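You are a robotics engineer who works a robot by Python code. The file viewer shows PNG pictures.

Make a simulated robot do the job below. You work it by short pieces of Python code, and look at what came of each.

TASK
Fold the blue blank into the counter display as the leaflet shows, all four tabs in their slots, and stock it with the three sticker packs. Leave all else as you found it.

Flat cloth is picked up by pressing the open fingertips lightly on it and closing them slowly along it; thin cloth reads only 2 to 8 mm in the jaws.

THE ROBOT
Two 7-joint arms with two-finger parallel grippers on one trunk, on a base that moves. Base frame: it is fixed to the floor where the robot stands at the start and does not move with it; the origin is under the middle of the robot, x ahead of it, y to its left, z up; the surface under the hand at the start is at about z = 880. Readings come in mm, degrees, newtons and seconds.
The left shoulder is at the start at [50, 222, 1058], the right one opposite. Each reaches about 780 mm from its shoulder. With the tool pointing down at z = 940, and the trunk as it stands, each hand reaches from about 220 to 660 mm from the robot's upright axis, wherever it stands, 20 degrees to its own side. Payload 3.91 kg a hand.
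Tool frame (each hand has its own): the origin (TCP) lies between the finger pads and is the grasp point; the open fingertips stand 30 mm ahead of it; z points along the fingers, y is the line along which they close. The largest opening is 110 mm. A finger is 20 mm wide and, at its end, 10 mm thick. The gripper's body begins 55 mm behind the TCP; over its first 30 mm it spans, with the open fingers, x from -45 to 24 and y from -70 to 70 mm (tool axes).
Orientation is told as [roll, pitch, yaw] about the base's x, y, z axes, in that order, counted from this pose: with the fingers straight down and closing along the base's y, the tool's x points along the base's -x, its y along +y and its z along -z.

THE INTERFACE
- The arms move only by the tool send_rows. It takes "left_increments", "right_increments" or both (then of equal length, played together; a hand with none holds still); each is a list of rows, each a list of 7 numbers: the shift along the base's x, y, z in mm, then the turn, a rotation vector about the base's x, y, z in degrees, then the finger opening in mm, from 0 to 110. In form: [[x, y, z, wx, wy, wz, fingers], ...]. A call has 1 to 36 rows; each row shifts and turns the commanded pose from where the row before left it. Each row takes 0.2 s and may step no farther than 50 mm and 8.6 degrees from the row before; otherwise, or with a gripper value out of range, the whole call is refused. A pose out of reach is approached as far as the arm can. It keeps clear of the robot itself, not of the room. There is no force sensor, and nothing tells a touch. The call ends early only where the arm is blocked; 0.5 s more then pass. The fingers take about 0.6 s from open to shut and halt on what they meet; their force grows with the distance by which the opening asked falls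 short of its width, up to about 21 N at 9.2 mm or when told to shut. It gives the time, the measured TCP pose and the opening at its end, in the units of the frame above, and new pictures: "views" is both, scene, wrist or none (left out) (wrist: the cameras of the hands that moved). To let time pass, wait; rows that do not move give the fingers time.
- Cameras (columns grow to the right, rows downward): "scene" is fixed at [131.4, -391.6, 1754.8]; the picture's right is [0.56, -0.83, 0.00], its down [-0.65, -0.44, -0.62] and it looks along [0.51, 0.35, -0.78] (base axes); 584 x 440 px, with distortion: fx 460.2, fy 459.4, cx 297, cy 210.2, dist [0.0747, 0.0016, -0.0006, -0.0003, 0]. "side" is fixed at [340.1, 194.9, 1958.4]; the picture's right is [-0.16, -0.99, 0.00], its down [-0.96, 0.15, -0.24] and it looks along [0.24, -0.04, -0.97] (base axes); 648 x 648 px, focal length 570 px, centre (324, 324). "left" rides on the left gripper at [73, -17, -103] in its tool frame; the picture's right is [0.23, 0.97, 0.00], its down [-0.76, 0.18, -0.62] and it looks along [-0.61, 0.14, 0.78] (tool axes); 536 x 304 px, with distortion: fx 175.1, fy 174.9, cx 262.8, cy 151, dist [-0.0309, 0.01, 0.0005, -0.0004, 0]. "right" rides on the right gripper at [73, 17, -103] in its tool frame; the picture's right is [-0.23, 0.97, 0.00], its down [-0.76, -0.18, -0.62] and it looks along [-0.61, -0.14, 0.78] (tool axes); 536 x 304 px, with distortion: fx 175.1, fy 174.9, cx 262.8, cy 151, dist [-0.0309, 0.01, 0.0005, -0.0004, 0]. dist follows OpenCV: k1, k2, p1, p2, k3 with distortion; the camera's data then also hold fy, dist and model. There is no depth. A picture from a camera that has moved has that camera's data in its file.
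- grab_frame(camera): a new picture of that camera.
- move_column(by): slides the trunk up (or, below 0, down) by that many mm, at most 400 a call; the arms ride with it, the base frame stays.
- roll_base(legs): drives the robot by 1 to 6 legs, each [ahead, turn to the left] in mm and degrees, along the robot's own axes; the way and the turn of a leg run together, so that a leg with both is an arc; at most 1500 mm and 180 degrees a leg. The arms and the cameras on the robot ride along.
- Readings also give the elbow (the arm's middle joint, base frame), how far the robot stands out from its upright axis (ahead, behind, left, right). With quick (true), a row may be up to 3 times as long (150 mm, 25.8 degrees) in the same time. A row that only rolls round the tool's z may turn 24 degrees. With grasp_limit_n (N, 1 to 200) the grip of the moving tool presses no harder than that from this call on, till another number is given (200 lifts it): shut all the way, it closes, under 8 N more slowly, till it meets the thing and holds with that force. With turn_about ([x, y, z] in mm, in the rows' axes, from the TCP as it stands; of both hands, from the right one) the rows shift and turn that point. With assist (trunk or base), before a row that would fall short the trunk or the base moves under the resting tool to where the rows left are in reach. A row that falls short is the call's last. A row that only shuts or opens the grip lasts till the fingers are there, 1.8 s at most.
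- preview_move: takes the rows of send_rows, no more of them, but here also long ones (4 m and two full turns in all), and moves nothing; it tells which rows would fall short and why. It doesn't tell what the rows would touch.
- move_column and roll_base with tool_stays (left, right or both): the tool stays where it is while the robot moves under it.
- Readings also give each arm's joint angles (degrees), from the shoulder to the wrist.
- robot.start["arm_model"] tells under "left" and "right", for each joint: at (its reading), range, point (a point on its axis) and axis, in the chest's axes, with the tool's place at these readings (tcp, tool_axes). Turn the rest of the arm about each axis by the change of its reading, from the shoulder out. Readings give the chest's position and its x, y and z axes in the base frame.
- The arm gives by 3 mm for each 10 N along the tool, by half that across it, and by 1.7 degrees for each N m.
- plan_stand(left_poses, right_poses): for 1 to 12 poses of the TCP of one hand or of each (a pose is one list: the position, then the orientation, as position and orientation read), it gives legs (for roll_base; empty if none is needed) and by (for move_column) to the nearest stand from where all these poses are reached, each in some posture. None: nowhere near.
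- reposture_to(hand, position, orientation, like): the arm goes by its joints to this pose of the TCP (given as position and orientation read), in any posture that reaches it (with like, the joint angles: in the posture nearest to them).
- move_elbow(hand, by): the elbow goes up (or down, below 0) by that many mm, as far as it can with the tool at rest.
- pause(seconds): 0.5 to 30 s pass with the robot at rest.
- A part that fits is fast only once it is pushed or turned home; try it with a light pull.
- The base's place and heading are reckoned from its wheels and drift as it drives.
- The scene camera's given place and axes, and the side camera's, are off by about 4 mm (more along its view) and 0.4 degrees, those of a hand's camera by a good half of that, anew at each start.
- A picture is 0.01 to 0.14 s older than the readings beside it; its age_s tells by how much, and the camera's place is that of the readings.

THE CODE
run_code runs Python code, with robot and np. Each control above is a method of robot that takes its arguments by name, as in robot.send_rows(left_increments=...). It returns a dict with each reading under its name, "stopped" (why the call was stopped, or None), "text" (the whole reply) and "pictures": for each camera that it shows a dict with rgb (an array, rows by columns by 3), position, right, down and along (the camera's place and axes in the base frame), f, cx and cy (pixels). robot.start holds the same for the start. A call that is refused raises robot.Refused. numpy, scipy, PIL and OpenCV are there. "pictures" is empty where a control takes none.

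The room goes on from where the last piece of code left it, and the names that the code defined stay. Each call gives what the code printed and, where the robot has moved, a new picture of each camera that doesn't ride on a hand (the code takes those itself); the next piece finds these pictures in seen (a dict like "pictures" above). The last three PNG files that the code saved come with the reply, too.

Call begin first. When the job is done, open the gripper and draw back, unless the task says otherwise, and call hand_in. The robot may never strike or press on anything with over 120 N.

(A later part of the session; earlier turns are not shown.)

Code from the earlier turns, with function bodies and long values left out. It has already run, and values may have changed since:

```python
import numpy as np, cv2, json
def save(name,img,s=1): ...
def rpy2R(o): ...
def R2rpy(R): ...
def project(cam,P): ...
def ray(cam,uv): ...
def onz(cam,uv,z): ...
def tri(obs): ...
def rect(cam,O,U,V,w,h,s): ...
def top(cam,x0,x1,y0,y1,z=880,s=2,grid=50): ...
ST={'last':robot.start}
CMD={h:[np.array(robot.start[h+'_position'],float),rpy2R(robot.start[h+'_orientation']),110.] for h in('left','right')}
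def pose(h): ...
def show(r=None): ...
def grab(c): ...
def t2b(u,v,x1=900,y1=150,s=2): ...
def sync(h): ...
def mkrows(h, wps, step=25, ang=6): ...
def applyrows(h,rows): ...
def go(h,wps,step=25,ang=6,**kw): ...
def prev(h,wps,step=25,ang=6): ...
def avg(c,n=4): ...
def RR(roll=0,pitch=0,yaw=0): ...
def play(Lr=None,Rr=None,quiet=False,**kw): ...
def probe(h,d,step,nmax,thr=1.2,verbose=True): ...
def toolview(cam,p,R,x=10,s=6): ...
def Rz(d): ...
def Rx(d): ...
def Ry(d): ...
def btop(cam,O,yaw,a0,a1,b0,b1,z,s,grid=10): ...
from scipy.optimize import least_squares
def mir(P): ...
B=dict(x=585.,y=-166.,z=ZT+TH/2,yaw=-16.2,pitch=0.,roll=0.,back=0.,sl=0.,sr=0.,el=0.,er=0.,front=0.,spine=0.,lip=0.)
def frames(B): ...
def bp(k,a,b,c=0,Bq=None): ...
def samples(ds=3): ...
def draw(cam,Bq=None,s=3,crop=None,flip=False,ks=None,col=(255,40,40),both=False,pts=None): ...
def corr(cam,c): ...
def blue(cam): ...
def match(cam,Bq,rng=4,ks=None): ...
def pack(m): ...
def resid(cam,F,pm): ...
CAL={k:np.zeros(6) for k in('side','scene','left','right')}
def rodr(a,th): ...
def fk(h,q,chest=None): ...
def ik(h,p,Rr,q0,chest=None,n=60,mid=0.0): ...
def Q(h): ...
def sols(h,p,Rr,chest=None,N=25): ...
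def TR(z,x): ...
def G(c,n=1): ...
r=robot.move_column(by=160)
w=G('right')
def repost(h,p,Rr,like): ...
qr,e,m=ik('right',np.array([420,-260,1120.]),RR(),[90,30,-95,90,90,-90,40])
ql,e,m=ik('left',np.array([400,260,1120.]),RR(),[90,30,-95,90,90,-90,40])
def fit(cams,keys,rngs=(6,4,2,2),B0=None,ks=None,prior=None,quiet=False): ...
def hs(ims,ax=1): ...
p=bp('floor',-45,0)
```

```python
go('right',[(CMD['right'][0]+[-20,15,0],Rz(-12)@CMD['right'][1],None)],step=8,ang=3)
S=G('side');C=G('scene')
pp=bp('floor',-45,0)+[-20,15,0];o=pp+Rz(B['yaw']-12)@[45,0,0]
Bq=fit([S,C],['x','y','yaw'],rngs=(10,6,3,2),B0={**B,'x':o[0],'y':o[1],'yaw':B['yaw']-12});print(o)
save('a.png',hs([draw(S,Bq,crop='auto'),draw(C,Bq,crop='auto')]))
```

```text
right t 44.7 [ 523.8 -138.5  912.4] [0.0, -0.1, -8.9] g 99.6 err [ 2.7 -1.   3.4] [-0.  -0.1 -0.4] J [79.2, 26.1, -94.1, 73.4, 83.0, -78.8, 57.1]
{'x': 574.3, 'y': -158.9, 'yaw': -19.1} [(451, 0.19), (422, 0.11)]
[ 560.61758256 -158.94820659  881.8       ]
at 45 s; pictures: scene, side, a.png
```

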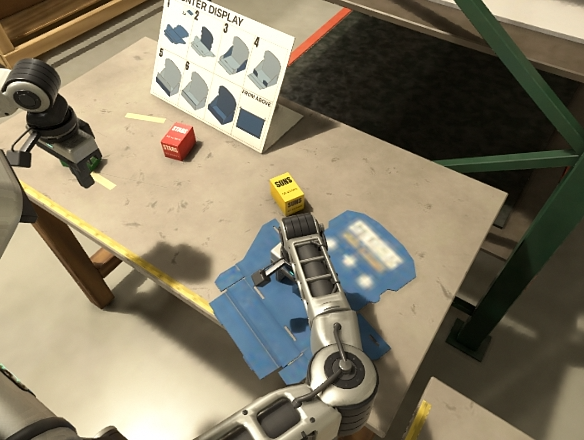

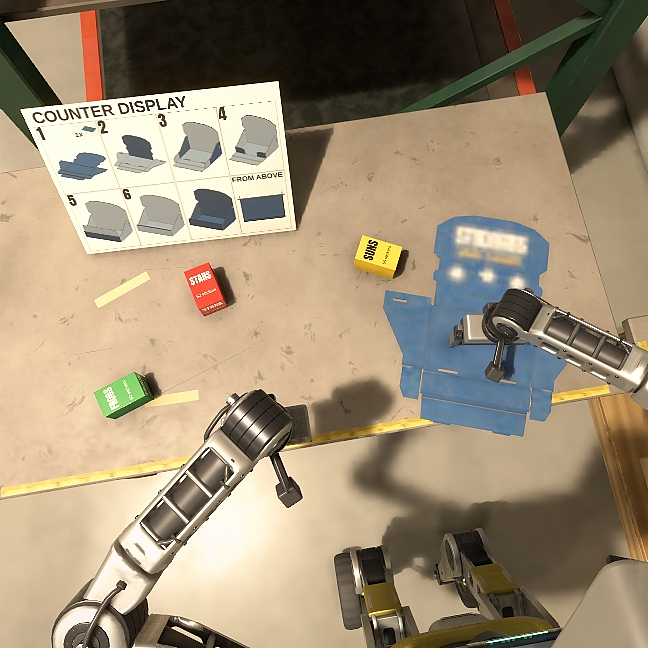

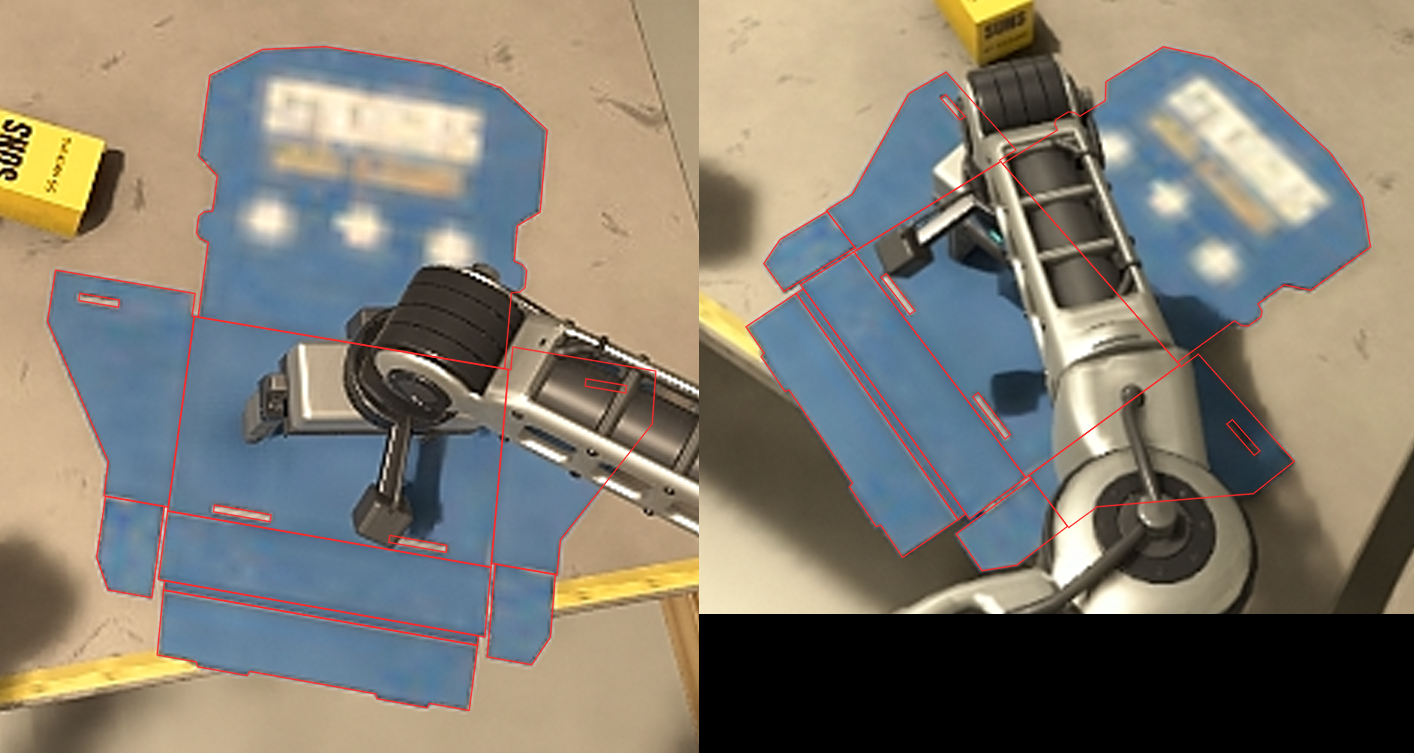

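```python
B.update(Bq)
go('right',[(CMD['right'][0]+[0,0,-2],None,None)])
w0=G('right')
go('right',[(CMD['right'][0]+[-5,10,0],Rz(-12)@CMD['right'][1],None)],step=8,ang=3)
S=G('side');C=G('scene');w=G('right')
Bq=fit([S,C],['x','y','yaw'],rngs=(14,10,6,3,2),B0={**B,'x':B['x']-5,'y':B['y']+5,'yaw':B['yaw']-6})
save('a.png',hs([draw(S,Bq,crop='auto'),draw(C,Bq,crop='auto')]));save('w.png',w['rgb'][::-1,::-1],2.5)
```

```text
right t 45.2 [ 523.7 -138.5  912.4] [0.0, -0.2, -8.9] g 99.6 err [ 2.6 -1.   5.4] [-0.  -0.2 -0.4] J [79.1, 26.1, -94.0, 73.5, 82.9, -78.8, 57.2]
right t 46.4 [ 517.6 -127.1  912.5] [-0.1, -0.2, -20.6] g 99.1 err [1.5 0.4 5.5] [-0.2 -0.2 -0.1] J [78.6, 25.3, -93.3, 74.4, 82.0, -79.5, 70.7]
{'x': 568.3, 'y': -156.0, 'yaw': -22.1} [(455, 0.18), (408, 0.12)]
at 46 s; pictures: scene, side, a.png, w.png
```

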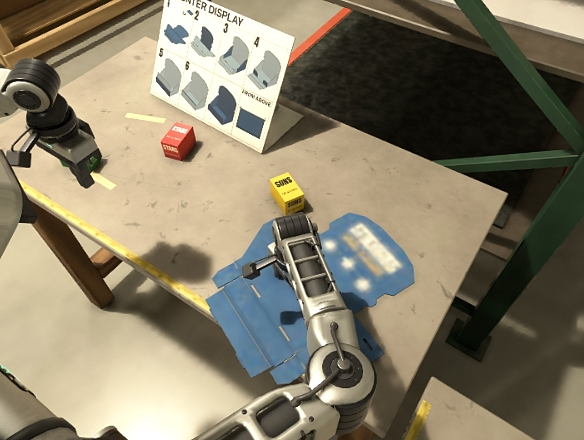

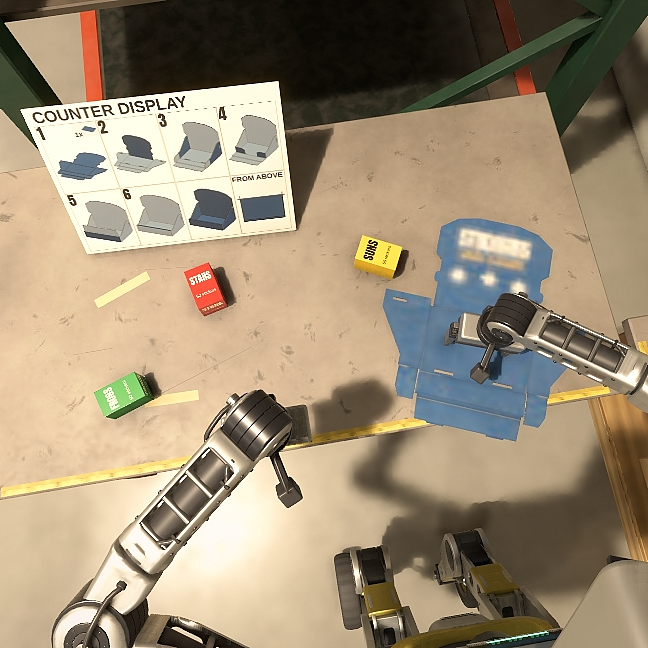

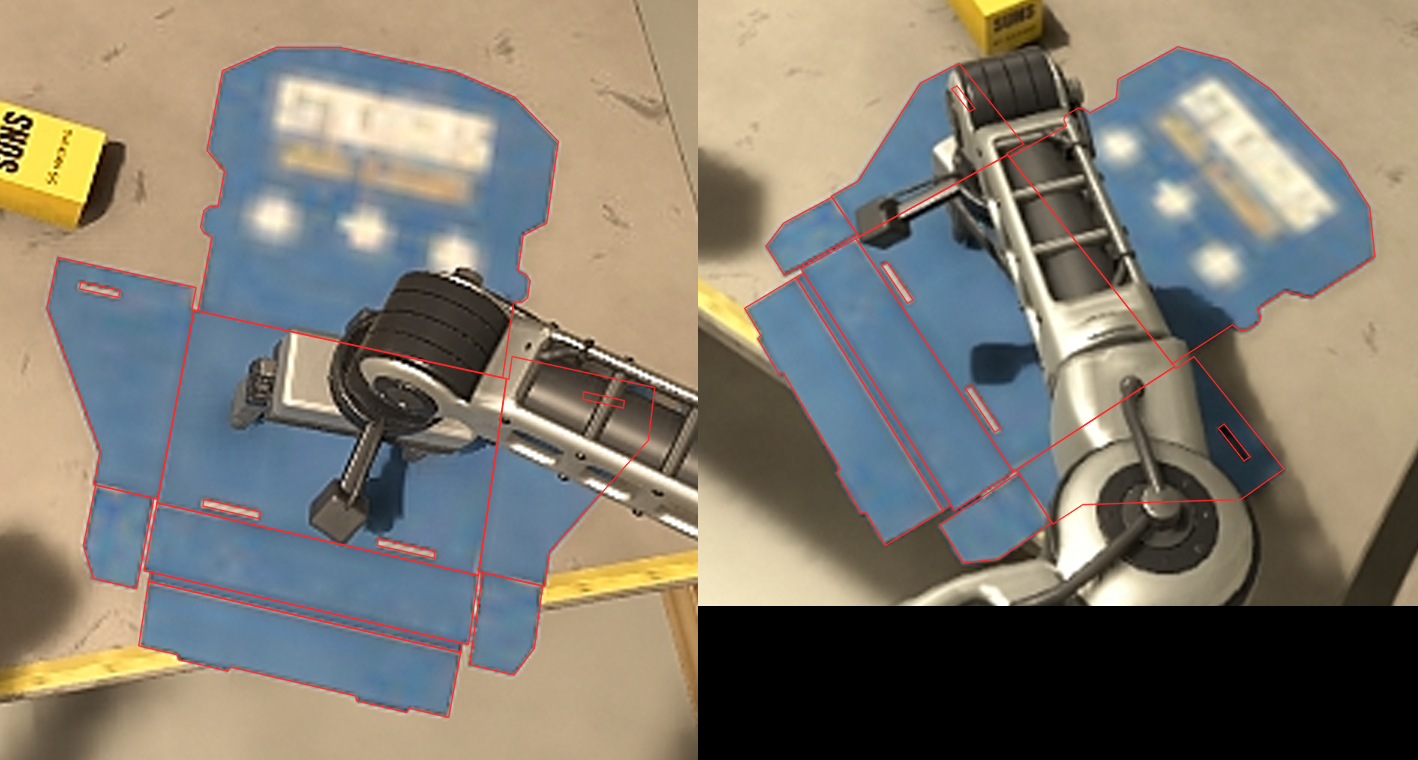

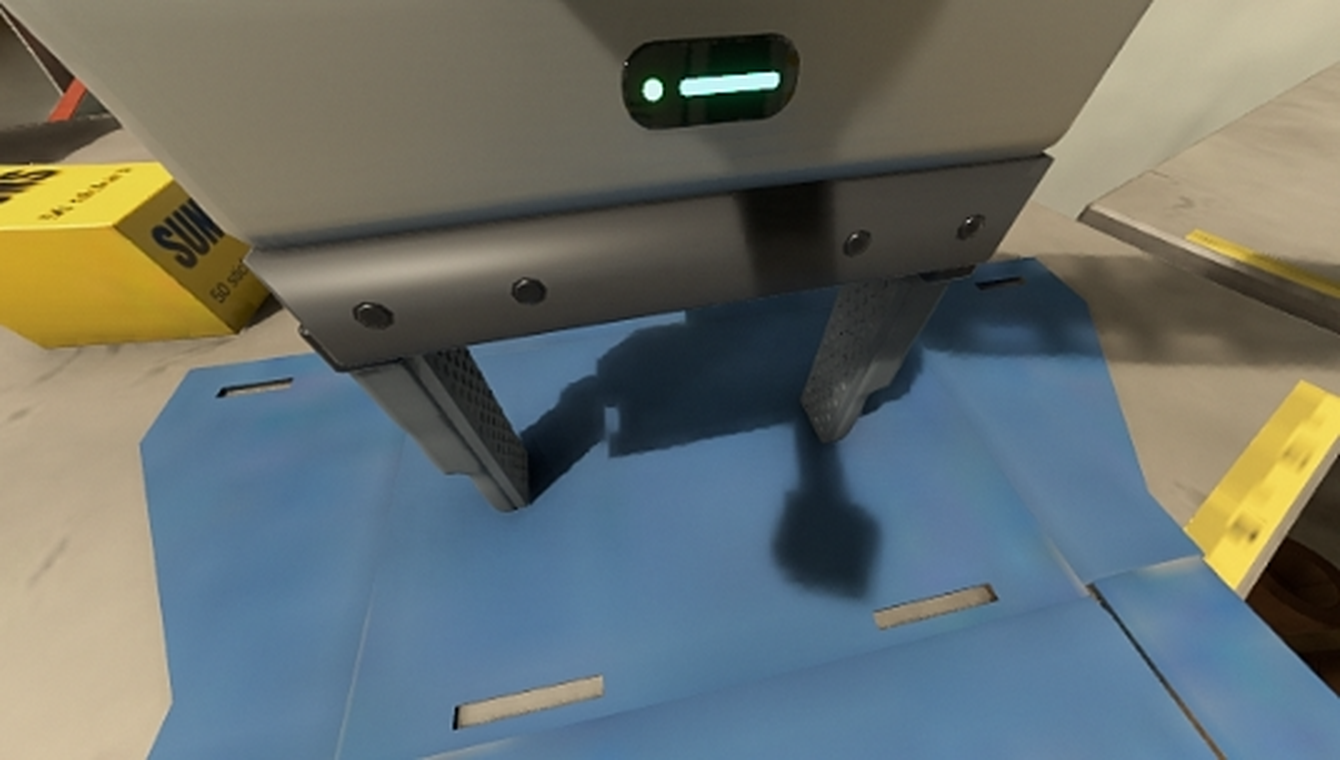

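```python
B.update(Bq)
def upd(keys=('x','y','yaw'),rngs=(14,10,6,3,2),guess=None,cams=('side','scene'),**kw):
    global CS
    CS={c:G(c) for c in cams};B.update(fit(list(CS.values()),list(keys),rngs=rngs,B0={**B,**(guess or {})},**kw))
def dragtest(h,d,dy,step=8,ang=3):
    p0,R0_=pose(h);F=frames(B)['floor'];tip=p0+R0_[:,2]*30;loc=F[0].T@(tip-F[1]);y0=B['yaw']
    tc=CMD[h][0]+CMD[h][1][:,2]*30;Rn=Rz(dy)@CMD[h][1]
    go(h,[(tc+np.array([*d,0])-Rn[:,2]*30,Rn,None)],step=step,ang=ang)
    o=tip+np.array([*d,0])*.7-Rz(y0+dy*.6)@loc
    upd(guess=dict(x=o[0],y=o[1],yaw=y0+dy*.6))
    p1,R1=pose(h);F=frames(B)['floor'];print('  hand',np.round(p1+R1[:,2]*30-tip,1),dy,'blank',np.round(F[1]+F[0]@loc-tip,1),round(B['yaw']-y0,1))
go('right',[(CMD['right'][0]+[0,0,3.5],None,None)])
dragtest('right',(-5,15),-8)
# pitched
tip=CMD['right'][0]+[0,0,-30];Rn=RR(0,-20,-10)
go('right',[(CMD['right'][0]+[0,0,15],None,None),(np.array([tip[0],tip[1],882.5+3.4+4])-Rn[:,2]*30,Rn,None)])
probe('right',[0,0,-1],1.5,8,thr=2.2)
dragtest('right',(-5,15),-8)
```

```text
right t 46.7 [ 517.5 -127.1  912.5] [-0.1, -0.1, -20.6] g 99.2 err [1.4 0.4 2. ] [-0.1 -0.1 -0.1] J [78.6, 25.5, -93.2, 74.8, 82.0, -79.5, 71.0]
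right t 47.7 [ 512.2 -114.3  912.7] [0.0, -0.1, -28.7] g 100.3 err [ 1.1 -1.8  2.2] [-0.  -0.1 -0.2] J [78.0, 24.0, -93.5, 75.2, 81.1, -79.2, 81.1]
{'x': 565.1, 'y': -150.1, 'yaw': -23.7} [(461, 0.19), (395, 0.12)]
  hand [-5.3 12.8  0.2] -8 blank [-2.3  7.4  0. ] -1.6
right t 49.3 [ 501.4 -109.5  918.2] [0.3, -19.8, -10.3] g 100.2 err [0.4 1.2 0.1] [ 0.3  0.1 -0.2] J [79.8, 29.2, -99.7, 95.1, 59.2, -72.9, 83.6]
[ 501.  -110.7  916.6] [ 501.  -110.6  916.7] 0.0 [-0.1, 0.4, 1219.3] [0.3, -19.7, -10.4]
[ 501.  -110.7  915.1] [ 501.5 -110.6  914.8] 0.4 [-0.1, 0.4, 1219.3] [0.3, -19.7, -10.4]
[ 501.  -110.7  913.6] [ 501.5 -110.5  914.3] -0.6 [-0.2, 0.4, 1219.4] [0.2, -19.7, -10.4]
[ 501.  -110.7  912.1] [ 502.4 -110.6  914.3] -2.1 [-0.7, 0.4, 1219.4] [0.0, -19.9, -10.4]
[ 501.  -110.7  910.6] [ 502.4 -110.6  914.2] -3.5 [-0.6, 0.5, 1219.4] [0.0, -19.9, -10.4]
right t 52.8 [497.6 -93.7 914.4] [0.0, -20.3, -18.3] g 99.6 err [1.3 0.6 3.8] [-0.1 -0.3 -0.3] J [79.5, 24.8, -100.2, 92.9, 58.5, -76.4, 93.5]
{'x': 560.3, 'y': -142.3, 'yaw': -26.2} [(489, 0.15), (423, 0.11)]
  hand [-5.  15.5  0.3] -8 blank [-3.2 10.   0. ] -2.5
at 53 s; pictures: scene, side
```

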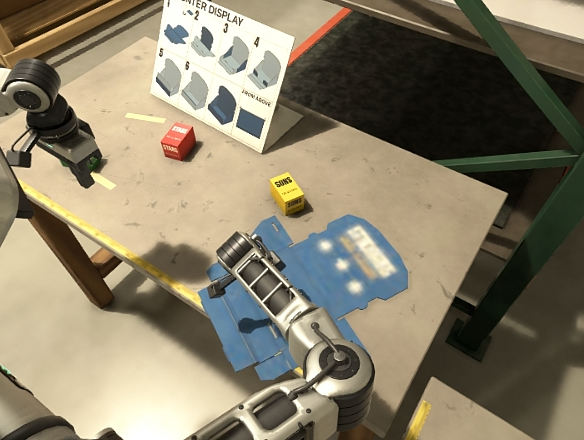

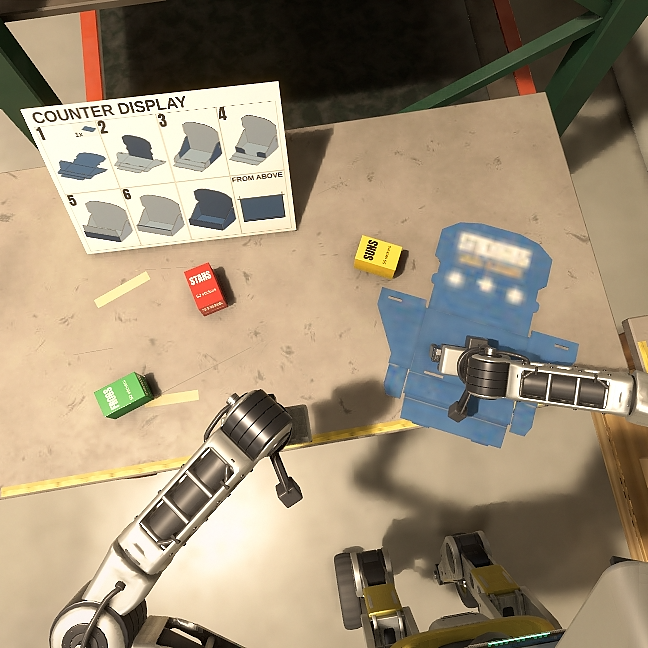

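```python
dragtest('right',(0,25),0)
dragtest('right',(0,20),0,step=2)
```

```text
right t 53.9 [497.4 -69.8 913.8] [0.0, -20.3, -18.4] g 99.9 err [ 1.1 -0.5  3.2] [-0.1 -0.3 -0.4] J [78.9, 20.8, -99.4, 90.3, 58.5, -77.7, 94.7]
{'x': 560.6, 'y': -126.4, 'yaw': -26.8} [(493, 0.15), (407, 0.11)]
  hand [-0.2 23.9 -0.6] 0 blank [ 0.9 16.5  0. ] -0.7
right t 56.3 [497.2 -50.3 914.4] [-0.1, -20.3, -18.4] g 99.8 err [ 0.9 -1.   3.8] [-0.2 -0.3 -0.4] J [78.4, 17.2, -98.9, 87.9, 58.5, -78.7, 95.5]
{'x': 561.1, 'y': -110.3, 'yaw': -27.2} [(498, 0.16), (399, 0.11)]
  hand [-0.2 19.5  0.6] 0 blank [ 0.9 16.4  0. ] -0.4
at 56 s; pictures: scene, side
```

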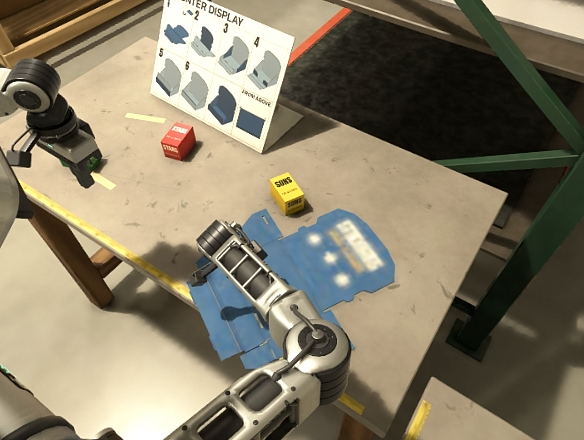

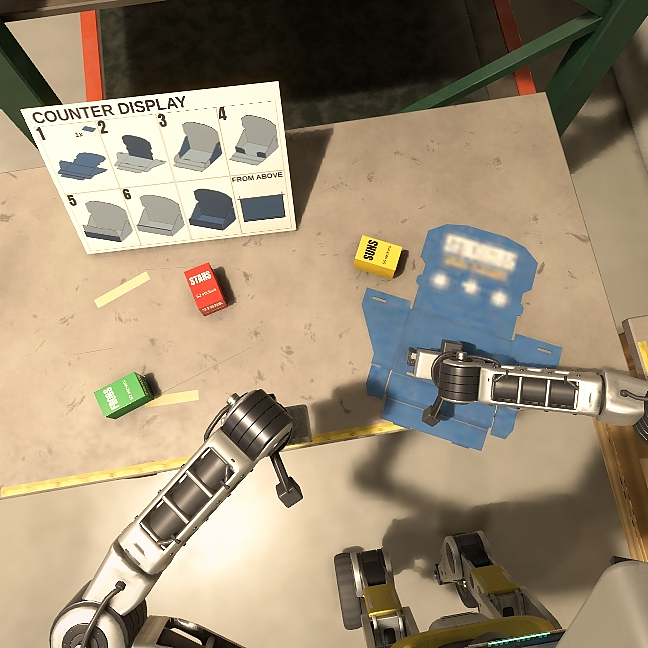

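```python
def tipgo(h,tips,Rr=None,g=None,step=20,ang=6,**kw):
    # tips: list of tip positions or (tip,R,g)
    w=[]
    for t in tips:
        if isinstance(t,tuple): tp,Rk,gk=t
        else: tp,Rk,gk=t,Rr,g
        Rk=Rk if Rk is not None else (w[-1][1] if w else CMD[h][1])
        w.append((np.array(tp,float)-Rk[:,2]*30,Rk,gk))
    return go(h,w,step=step,ang=ang,**kw)
def ctip(h): return CMD[h][0]+CMD[h][1][:,2]*30
def mtip(h): p,R_=pose(h);return p+R_[:,2]*30
p=bp('floor',15.5+20,-165);print(p)
tipgo('right',[ctip('right')+[0,0,40]])
tipgo('right',[[p[0],p[1],915],[p[0],p[1],886]],RR(0,0,B['yaw']),0)
probe('right',[0,0,-1],1,10,thr=2)
w=G('right');save('w.png',draw(w,s=2.5,flip=True))
```

```text
[ 517.33331216 -273.29795178  881.8       ]
right t 57.2 [496.4 -48.9 952.1] [-0.1, -20.1, -18.3] g 99.9 err [0.1 0.4 1.5] [-0.1 -0.1 -0.3] J [83.2, 18.1, -97.6, 90.9, 63.0, -81.8, 95.3]
right t 60.4 [ 518.5 -274.7  914.7] [0.0, 0.2, -27.6] g 0.0 err [ 1.2 -1.4 -1.3] [ 0.1  0.2 -0.4] J [76.9, 43.4, -91.3, 76.0, 83.3, -77.9, 61.0]
[ 517.3 -273.3  915. ] [ 519.1 -273.4  914. ] -0.3 [0.3, -0.1, 1221.9] [0.0, 0.2, -27.6]
[ 517.3 -273.3  914. ] [ 518.5 -274.7  913.5] -0.8 [0.3, -0.1, 1221.9] [0.0, 0.2, -27.6]
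[ 517.3 -273.3  913. ] [ 518.5 -273.5  912.3] -0.6 [0.3, -0.1, 1221.9] [0.0, 0.2, -27.6]
[ 517.3 -273.3  912. ] [ 519.5 -274.2  910.9] -0.2 [0.3, -0.1, 1221.9] [0.0, 0.1, -27.6]
[ 517.3 -273.3  911. ] [ 518.6 -274.8  909.8] -0.1 [0.3, -0.1, 1221.9] [0.0, 0.1, -27.6]
[ 517.3 -273.3  910. ] [ 518.5 -274.8  909.8] -1.1 [0.3, -0.1, 1222.0] [0.0, 0.1, -27.6]
[ 517.3 -273.3  909. ] [ 518.5 -274.7  909.7] -2.0 [0.2, -0.1, 1222.0] [0.0, 0.1, -27.6]
[ 517.3 -273.3  908. ] [ 518.5 -274.7  909.7] -3.0 [-0.0, 0.0, 1222.0] [0.0, 0.1, -27.6]
at 64 s; pictures: scene, side, w.png
```

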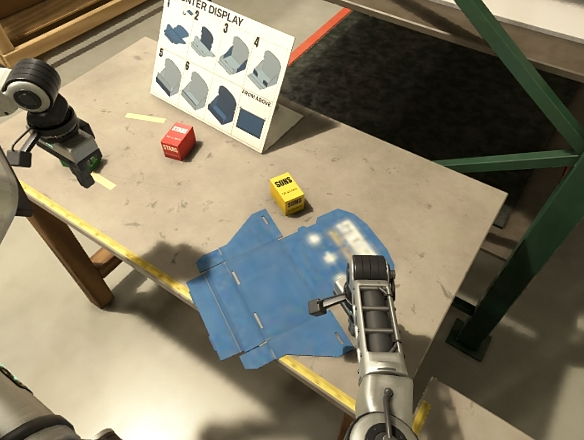

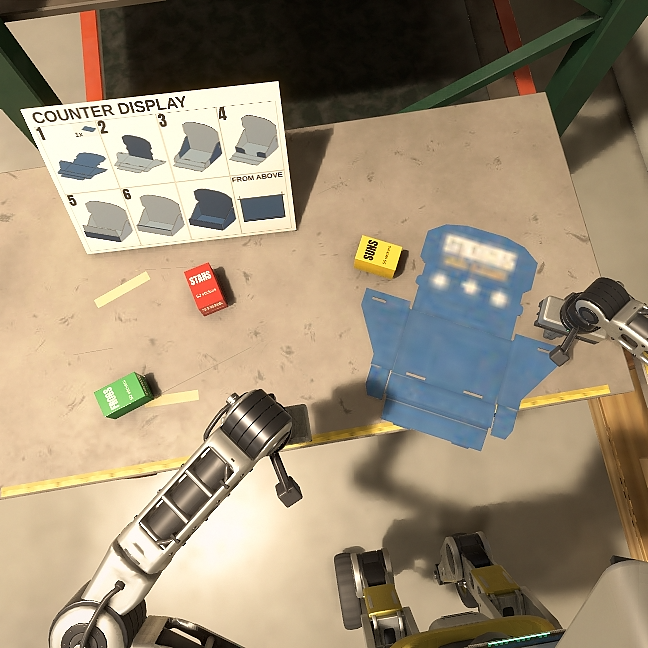

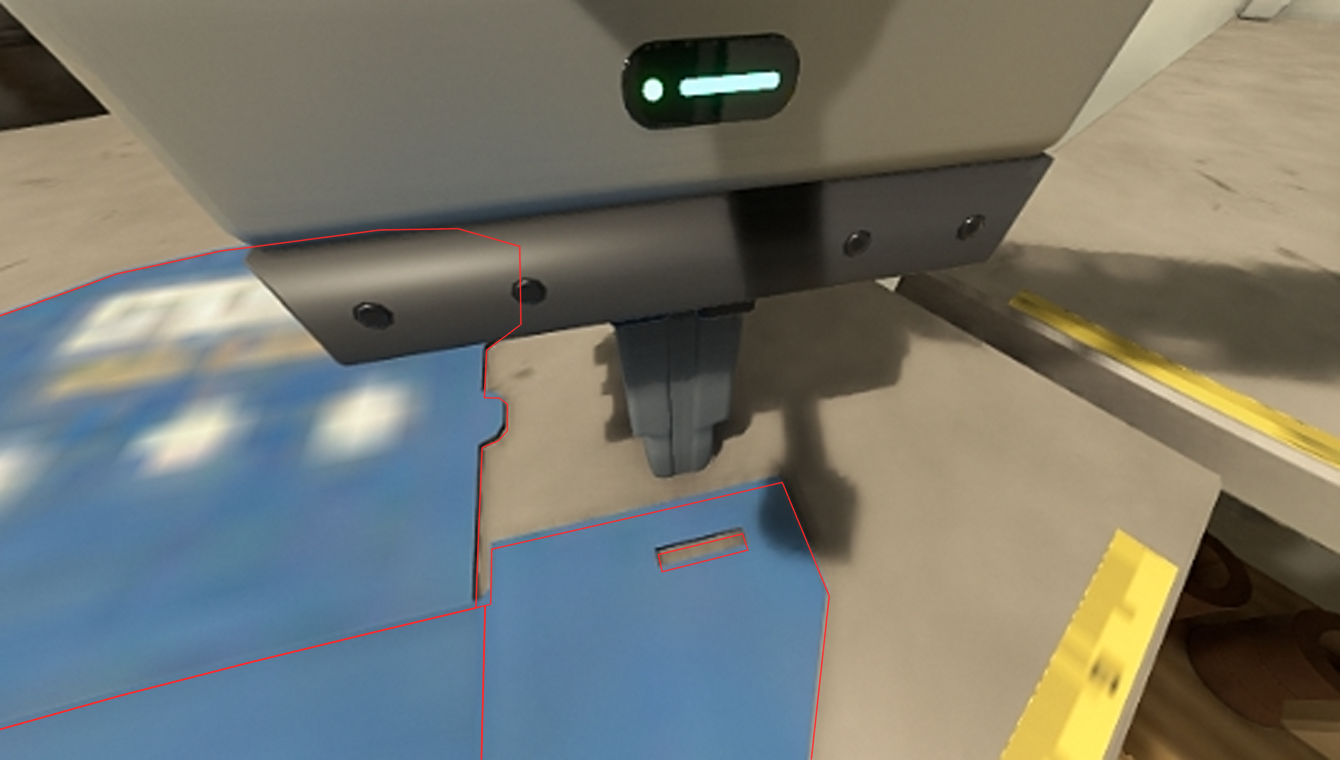

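```python
t=ctip('right');t[2]=879.3
d=-Rz(B['yaw']-4)[:,0]
tipgo('right',[t,t+d*35],step=6)
upd(guess=dict(x=B['x']-9,y=B['y']+4,yaw=B['yaw']-5))
w=G('right');save('w.png',draw(w,s=2.5,flip=True))
```

```text
right t 65.8 [ 488.4 -255.8  909.3] [0.0, 0.0, -27.6] g 0.0 err [ 1.  -0.6  0. ] [ 0.   0.  -0.4] J [75.5, 46.2, -91.5, 85.7, 80.8, -77.4, 68.3]
{'x': 550.7, 'y': -104.0, 'yaw': -32.2} [(495, 0.16), (457, 0.15)]
at 66 s; pictures: scene, side, w.png
```

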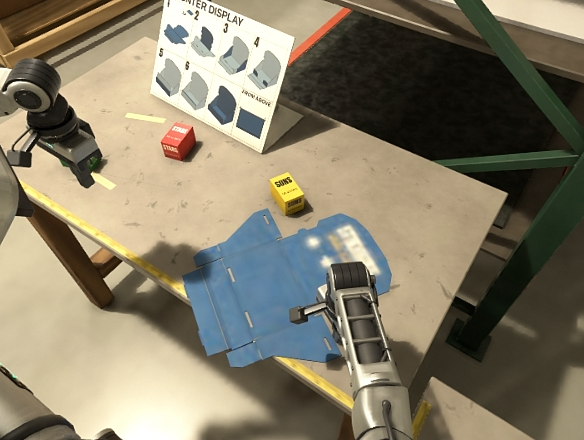

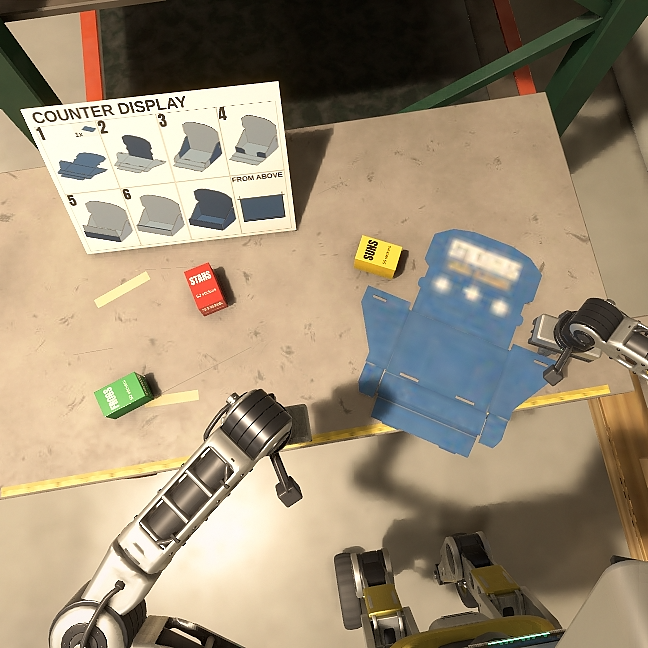

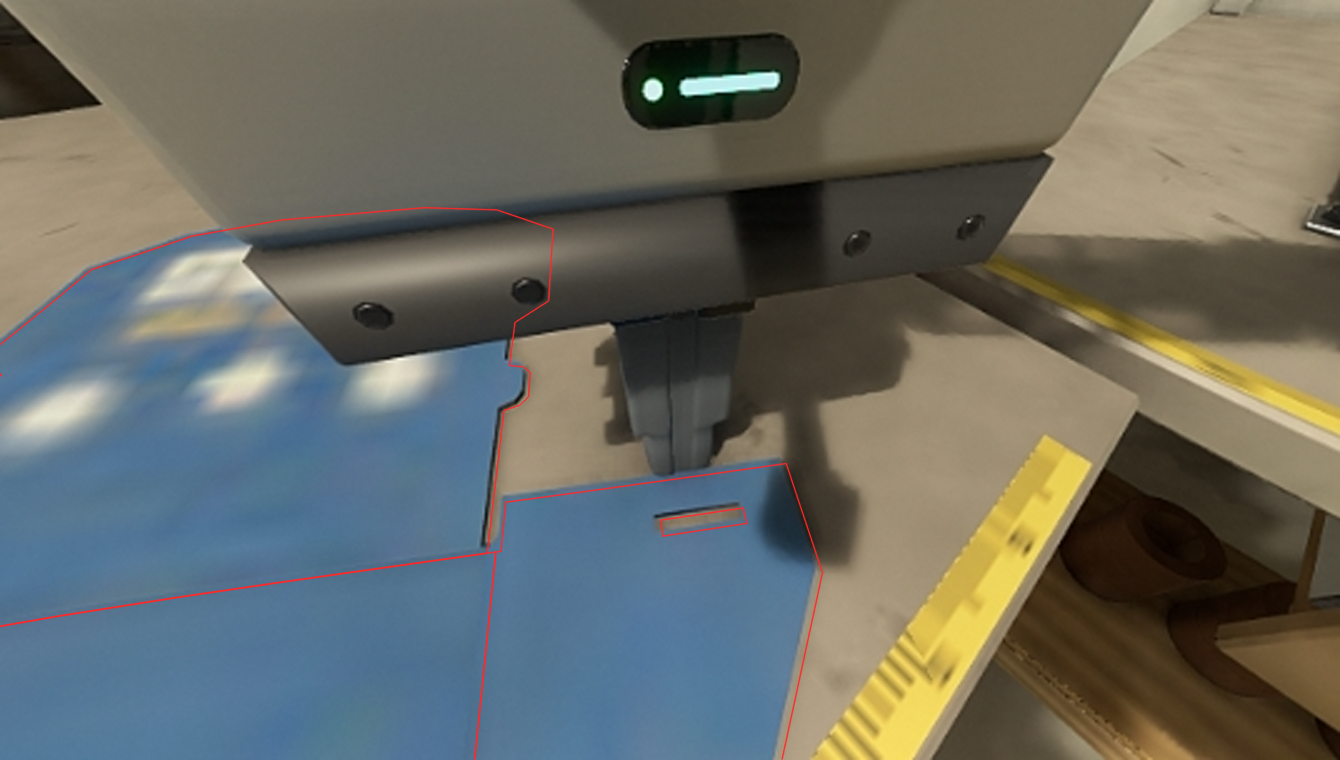

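```python
def loc(p,k='floor'):
    Rk,tk=frames(B)[k];return Rk.T@(np.array(p,float)-tk)
for i in range(3):
    t=ctip('right');d=-Rz(B['yaw']-4+12)[:,0]
    tipgo('right',[t+d*40],RR(0,0,max(-60,B['yaw']-4)),step=6)
    upd(guess=dict(x=B['x']+d[0]*18,y=B['y']+d[1]*18,yaw=B['yaw']-7.5))
    print('  finger in blank',np.round(loc(mtip('right')),1),'left tip',np.round(bp('sl',15,195)))
w=G('right');save('w.png',draw(w,s=2.5,flip=True))
```

```text
right t 67.5 [ 452.6 -240.   909.8] [0.0, -0.2, -36.4] g 0.0 err [ 1.7 -1.2  0.5] [-0.1 -0.2 -0.2] J [74.2, 49.6, -91.3, 96.3, 78.0, -77.8, 84.5]
{'x': 535.9, 'y': -96.4, 'yaw': -39.5} [(489, 0.18), (468, 0.18)]
  finger in blank [  27.2 -163.8   -2. ] left tip [671.  45. 882.]
right t 69.4 [ 419.3 -219.3  908.7] [0.2, -0.2, -43.7] g 0.0 err [ 2.5 -1.4 -0.6] [ 0.  -0.3 -0.2] J [73.5, 50.8, -92.5, 104.9, 75.6, -78.0, 99.6]
{'x': 521.6, 'y': -86.6, 'yaw': -47.2} [(484, 0.19), (469, 0.18)]
  finger in blank [  28.  -165.1   -3.1] left tip [675.  35. 882.]
right t 71.2 [ 387.5 -193.4  910.8] [0.0, 0.1, -51.7] g 0.0 err [ 1.7 -0.8  1.5] [ 0.1  0.1 -0.5] J [71.8, 50.1, -92.3, 112.0, 72.8, -79.6, 115.3]
{'x': 508.6, 'y': -74.8, 'yaw': -55.0} [(481, 0.21), (447, 0.19)]
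  finger in blank [  27.5 -167.2   -1. ] left tip [677.  25. 882.]
at 71 s; pictures: scene, side, w.png
```

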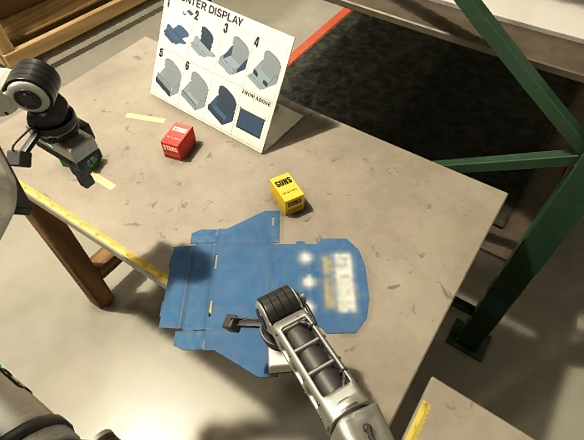

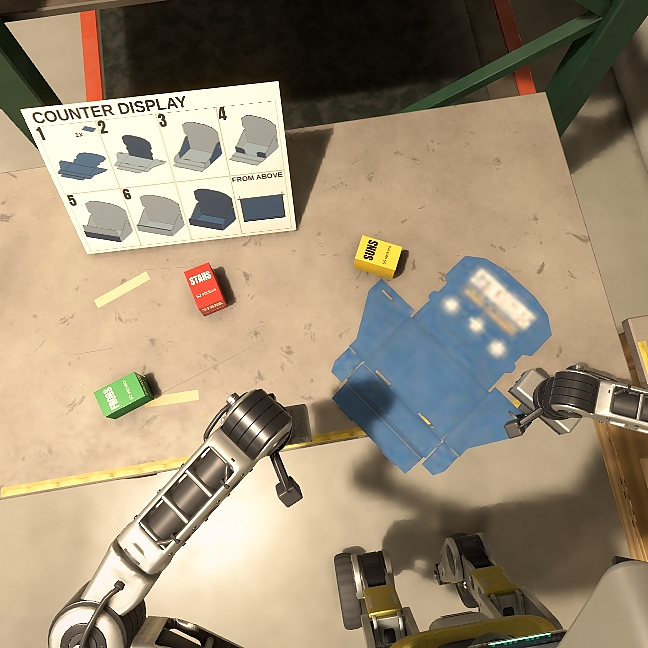

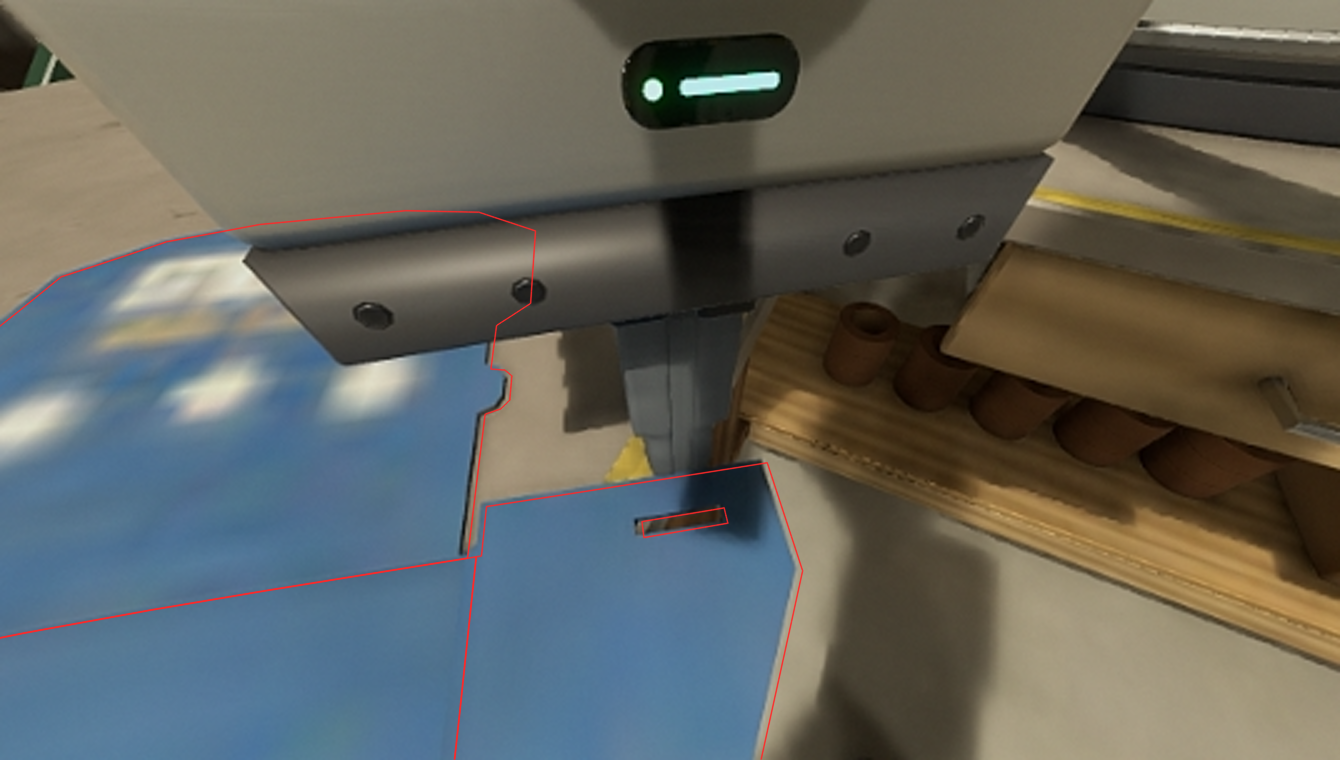

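```python
for i in range(4):
    t=ctip('right');d=-Rz(B['yaw']-4+25)[:,0]
    w=[t+d*36]
    if t[0]<362 and t[2]>875: t=t+[0,0,-8];w=[t,t+d*36]
    tipgo('right',w,RR(0,0,max(-70,B['yaw']-4)),step=6)
    upd(guess=dict(x=B['x']+d[0]*18,y=B['y']+d[1]*18,yaw=B['yaw']-6.5))
    print('  finger in blank',np.round(loc(mtip('right')),1),'left tip',np.round(bp('sl',15,195)),'com',np.round(bp('floor',-25,0)))
    if B['x']<462:break
w=G('right');save('w.png',draw(w,s=2.5,flip=True))
```

```text
right t 72.8 [ 357.  -172.7  908.3] [-0.3, 0.1, -59.2] g 0.0 err [ 1.1 -0.2 -1. ] [-0.1  0.3 -0.2] J [69.8, 49.1, -92.1, 118.0, 70.1, -81.3, 130.0]
{'x': 495.9, 'y': -66.3, 'yaw': -61.4} [(482, 0.22), (432, 0.19)]
  finger in blank [  26.8 -173.1   -3.5] left tip [674.  14. 882.] com [484. -44. 882.]
right t 74.9 [ 328.4 -149.8  901.9] [-0.3, 0.1, -65.3] g 0.0 err [-0.1 -0.6  0.6] [-0.   0.3  0.1] J [69.0, 46.4, -94.2, 122.4, 67.4, -81.9, 143.5]
{'x': 481.8, 'y': -57.7, 'yaw': -67.5} [(482, 0.22), (424, 0.22)]
  finger in blank [  26.4 -177.1   -9.9] left tip [668.   3. 882.] com [472. -35. 882.]
right t 76.5 [ 305.1 -123.3  901.5] [-0.2, -0.1, -70.3] g 0.0 err [ 1.4 -0.2  0.2] [-0.2  0.2 -0.3] J [67.0, 41.9, -94.1, 125.6, 64.8, -84.7, 155.8]
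{'x': 470.6, 'y': -48.7, 'yaw': -74.3} [(476, 0.25), (421, 0.24)]
  finger in blank [  27.1 -179.6  -10.3] left tip [662. -10. 882.] com [464. -25. 882.]
right t 78.1 [282.8 -94.3 900.1] [-0.2, -0.1, -70.3] g 0.0 err [ 0.6 -0.1 -1.2] [-0.2  0.2 -0.3] J [65.4, 36.1, -94.5, 127.2, 62.8, -87.4, 162.7]
{'x': 462.4, 'y': -40.5, 'yaw': -81.5} [(496, 0.25), (353, 0.22)]
  finger in blank [  26.8 -185.7  -11.7] left tip [657. -26. 882.] com [459. -16. 882.]
at 78 s; pictures: scene, side, w.png
```

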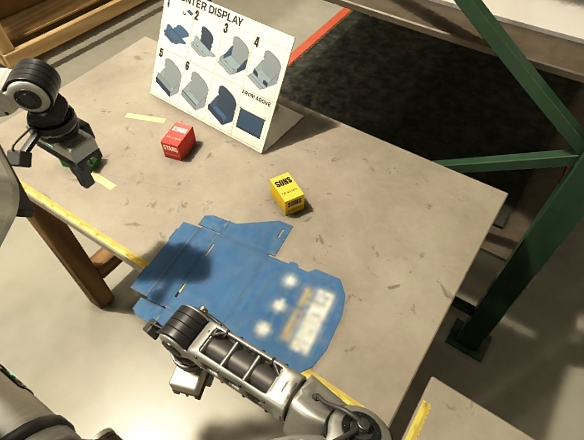

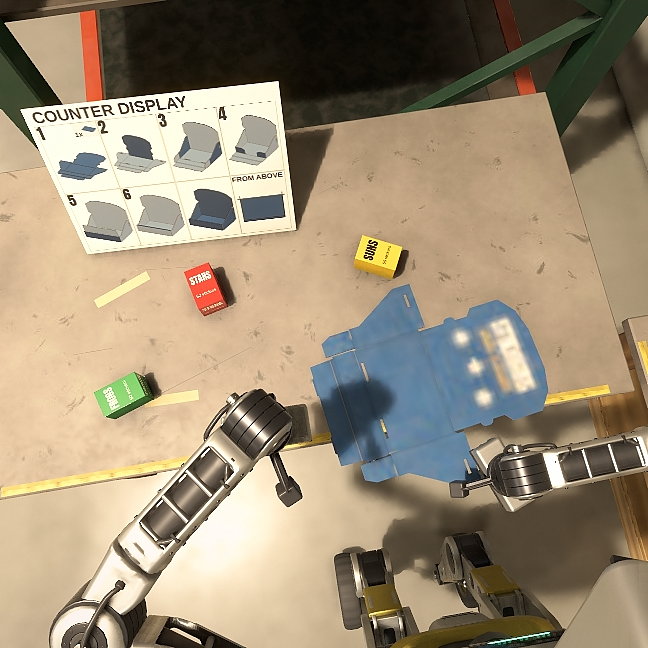

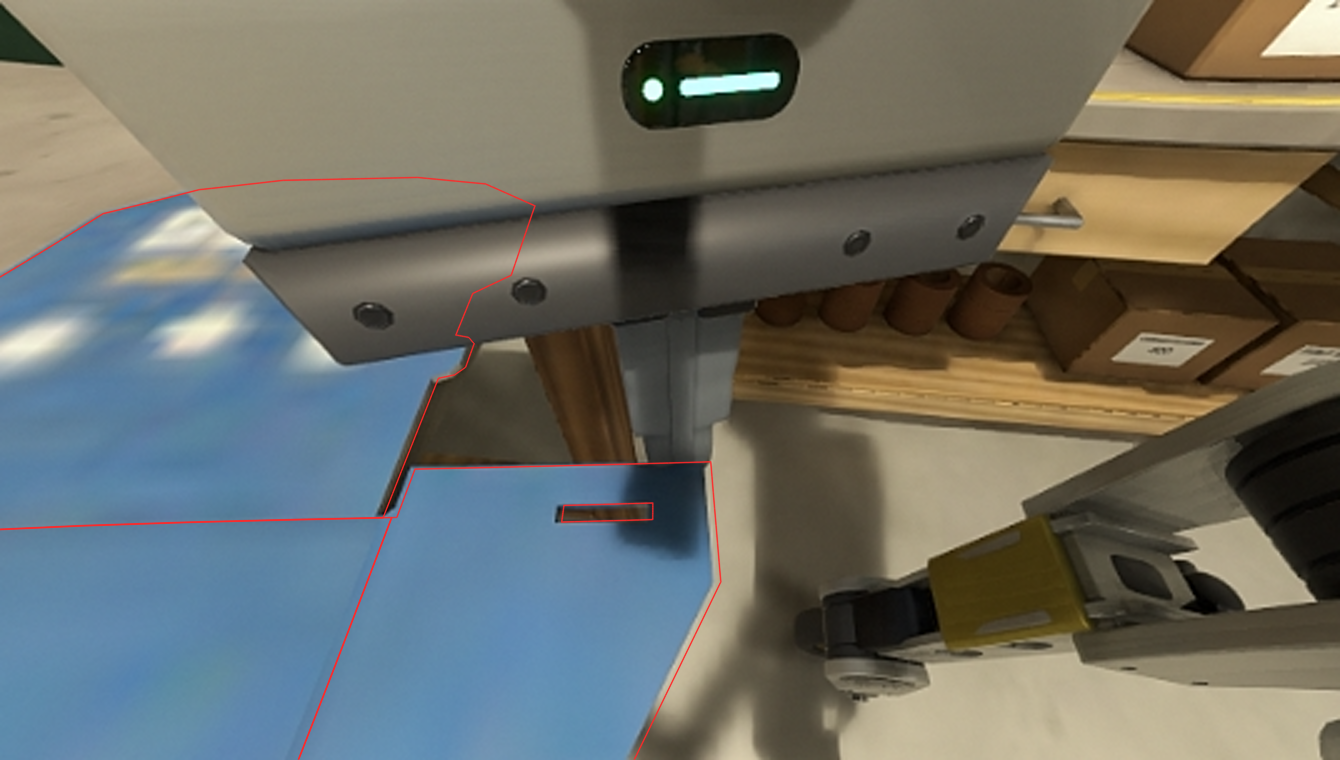

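```python
t=ctip('right');d=-Rz(B['yaw']-4+8)[:,0]
tipgo('right',[t+d*42],RR(0,0,-66),step=6)
t=ctip('right')
tipgo('right',[t+[0,-10,0],(t+[0,-40,60],RR(0,0,-50),None),([310,-230,980],RR(0,-20,0),0)],step=20)
upd(guess=dict(x=B['x']+d[0]*18,y=B['y']+d[1]*18,yaw=B['yaw']-8))
save('a.png',top(CS['side'],230,730,-300,250,z=881,s=2))
print(np.round(bp('back',111,-113.5)),np.round(bp('back',170,-113.5)))
```

```text
right t 80.0 [274.  -54.7 901.2] [0.1, -0.1, -66.4] g 0.0 err [ 0.9 -1.5 -0.1] [-0.1 -0.1 -0.4] J [65.4, 27.2, -95.5, 124.2, 62.3, -88.9, 164.8]
STOPPED t: 82.7
left_position: [399.9, 260.4, 1120.2]
left_orientation: [0.0, 0.1, 0.1]
left_gripper_width: 0.2
left_joint angles: [99.9, 60.3, -84.8, 111.4, 99.8, -101.0, 52.3]
left_elbow: [210.6, 470.7, 1251.9]
right_position: [291.3, -169.7, 987.2]
right_orientation: [1.8, -11.0, -22.6]
right_gripper_width: 0.0
right_joint angles: [80.3, 53.3, -93.6, 143.7, 66.7, -90.7, 113.4]
right_elbow: [241.4, -450.6, 1188.8]
right hand out of reach, approached as far as the arm can: row 11 (row 11: joint 4 at its end (1 is at the shoulder); short by 17.0 mm and 6.0 degrees)
right joints allow a turn about the tool's z of: [60.0, -300.0]
trunk travel left (down, up): [-463.0, 19.0]
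robot x, y, heading: [-5.3, -1.4, 0.0]
stands out: [448.0, 293.0, 535.0, 509.0]
chest position: [0.2, 0.5, 1221.0]
chest axes: [[1.0, 0.0, 0.0], [0.0, 1.0, 0.0], [0.0, 0.0, 1.0]]
Traceback (most recent call last):
  File "code27", line 5, in <module>
    tipgo('right',[t+[0,-10,0],(t+[0,-40,60],RR(0,0,-50),None),([310,-230,980],RR(0,-20,0),0)],step=20)
    ~~~~~^^^^^^^^^^^^^^^^^^^^^^^^^^^^^^^^^^^^^^^^^^^^^^^^^^^^^^^^^^^^^^^^^^^^^^^^^^^^^^^^^^^^^^^^^^^^^^
  File "code23", line 10, in tipgo
    return go(h,w,step=step,ang=ang,**kw)
  File "code3", line 51, in go
    return play(rows if h=='left' else None,rows if h=='right' else None,**kw)
  File "code9", line 18, in play
    raise RuntimeError('stopped')
RuntimeError: stopped
at 83 s; pictures: scene, side
```

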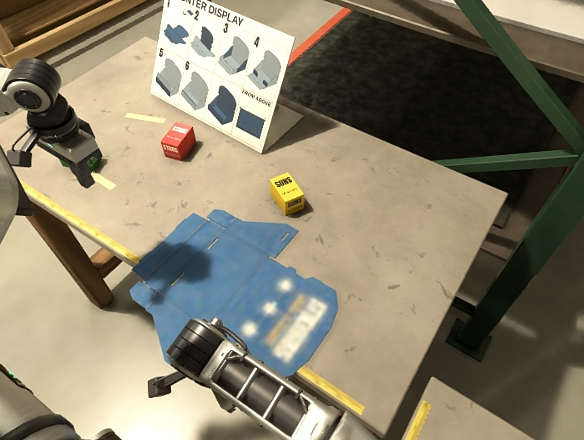

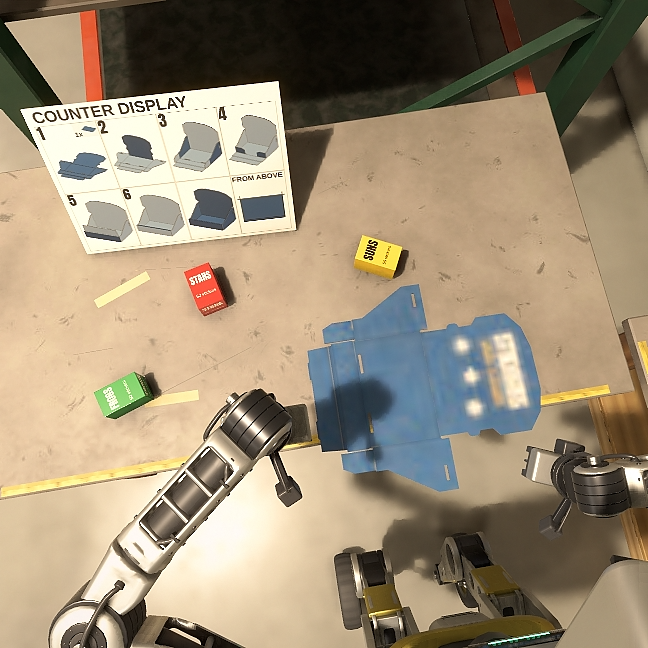

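```python
upd(guess=dict(x=B['x']+d[0]*18,y=B['y']+d[1]*18,yaw=B['yaw']-8))
save('a.png',top(CS['side'],230,730,-300,250,z=881,s=2))
print(np.round(bp('back',111,-113.5)),np.round(bp('back',170,-113.5)))
# hand geometry (tool frame boxes)
def boxpts(x,y,z,d=8):
    g=[np.linspace(a,b,max(2,int(abs(b-a)/d)+1)) for a,b in(x,y,z)];P=np.stack(np.meshgrid(*g,indexing='ij'),-1)
    m=np.zeros(P.shape[:3],bool);m[[0,-1]]=1;m[:,[0,-1]]=1;m[:,:,[0,-1]]=1;return P[m]
def handparts(h,g):
    s=-1 if h=='left' else 1
    return {'f+':np.vstack([boxpts((-10,10),(g/2,g/2+10),(0,30),3),boxpts((-10,10),(g/2,g/2+14),(-55,0),4)]),'f-':np.vstack([boxpts((-10,10),(-g/2-10,-g/2),(0,30),3),boxpts((-10,10),(-g/2-14,-g/2),(-55,0),4)]),
      'body':np.vstack([boxpts((-45,24),(-70,70),(-85,-55)),boxpts((-45,30),(-62,62),(-125,-85))]),'wrist':boxpts((-42,42),(-42,42),(-235,-125),12),'cam':np.vstack([boxpts((62,102),(s*20-20,s*20+20),(-138,-92)),boxpts((30,70),(s*12-10,s*12+10),(-150,-120))])}
from matplotlib.path import Path as MPath
```

```text
{'x': 458.8, 'y': -27.5, 'yaw': -90.7} [(505, 0.27), (393, 0.23)]
[ 344. -137.  882.] [ 343. -196.  882.]
Traceback (most recent call last):
  File "code28", line 13, in <module>
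    from matplotlib.path import Path as MPath
ModuleNotFoundError: No module named 'matplotlib'
at 83 s; pictures: a.png
```

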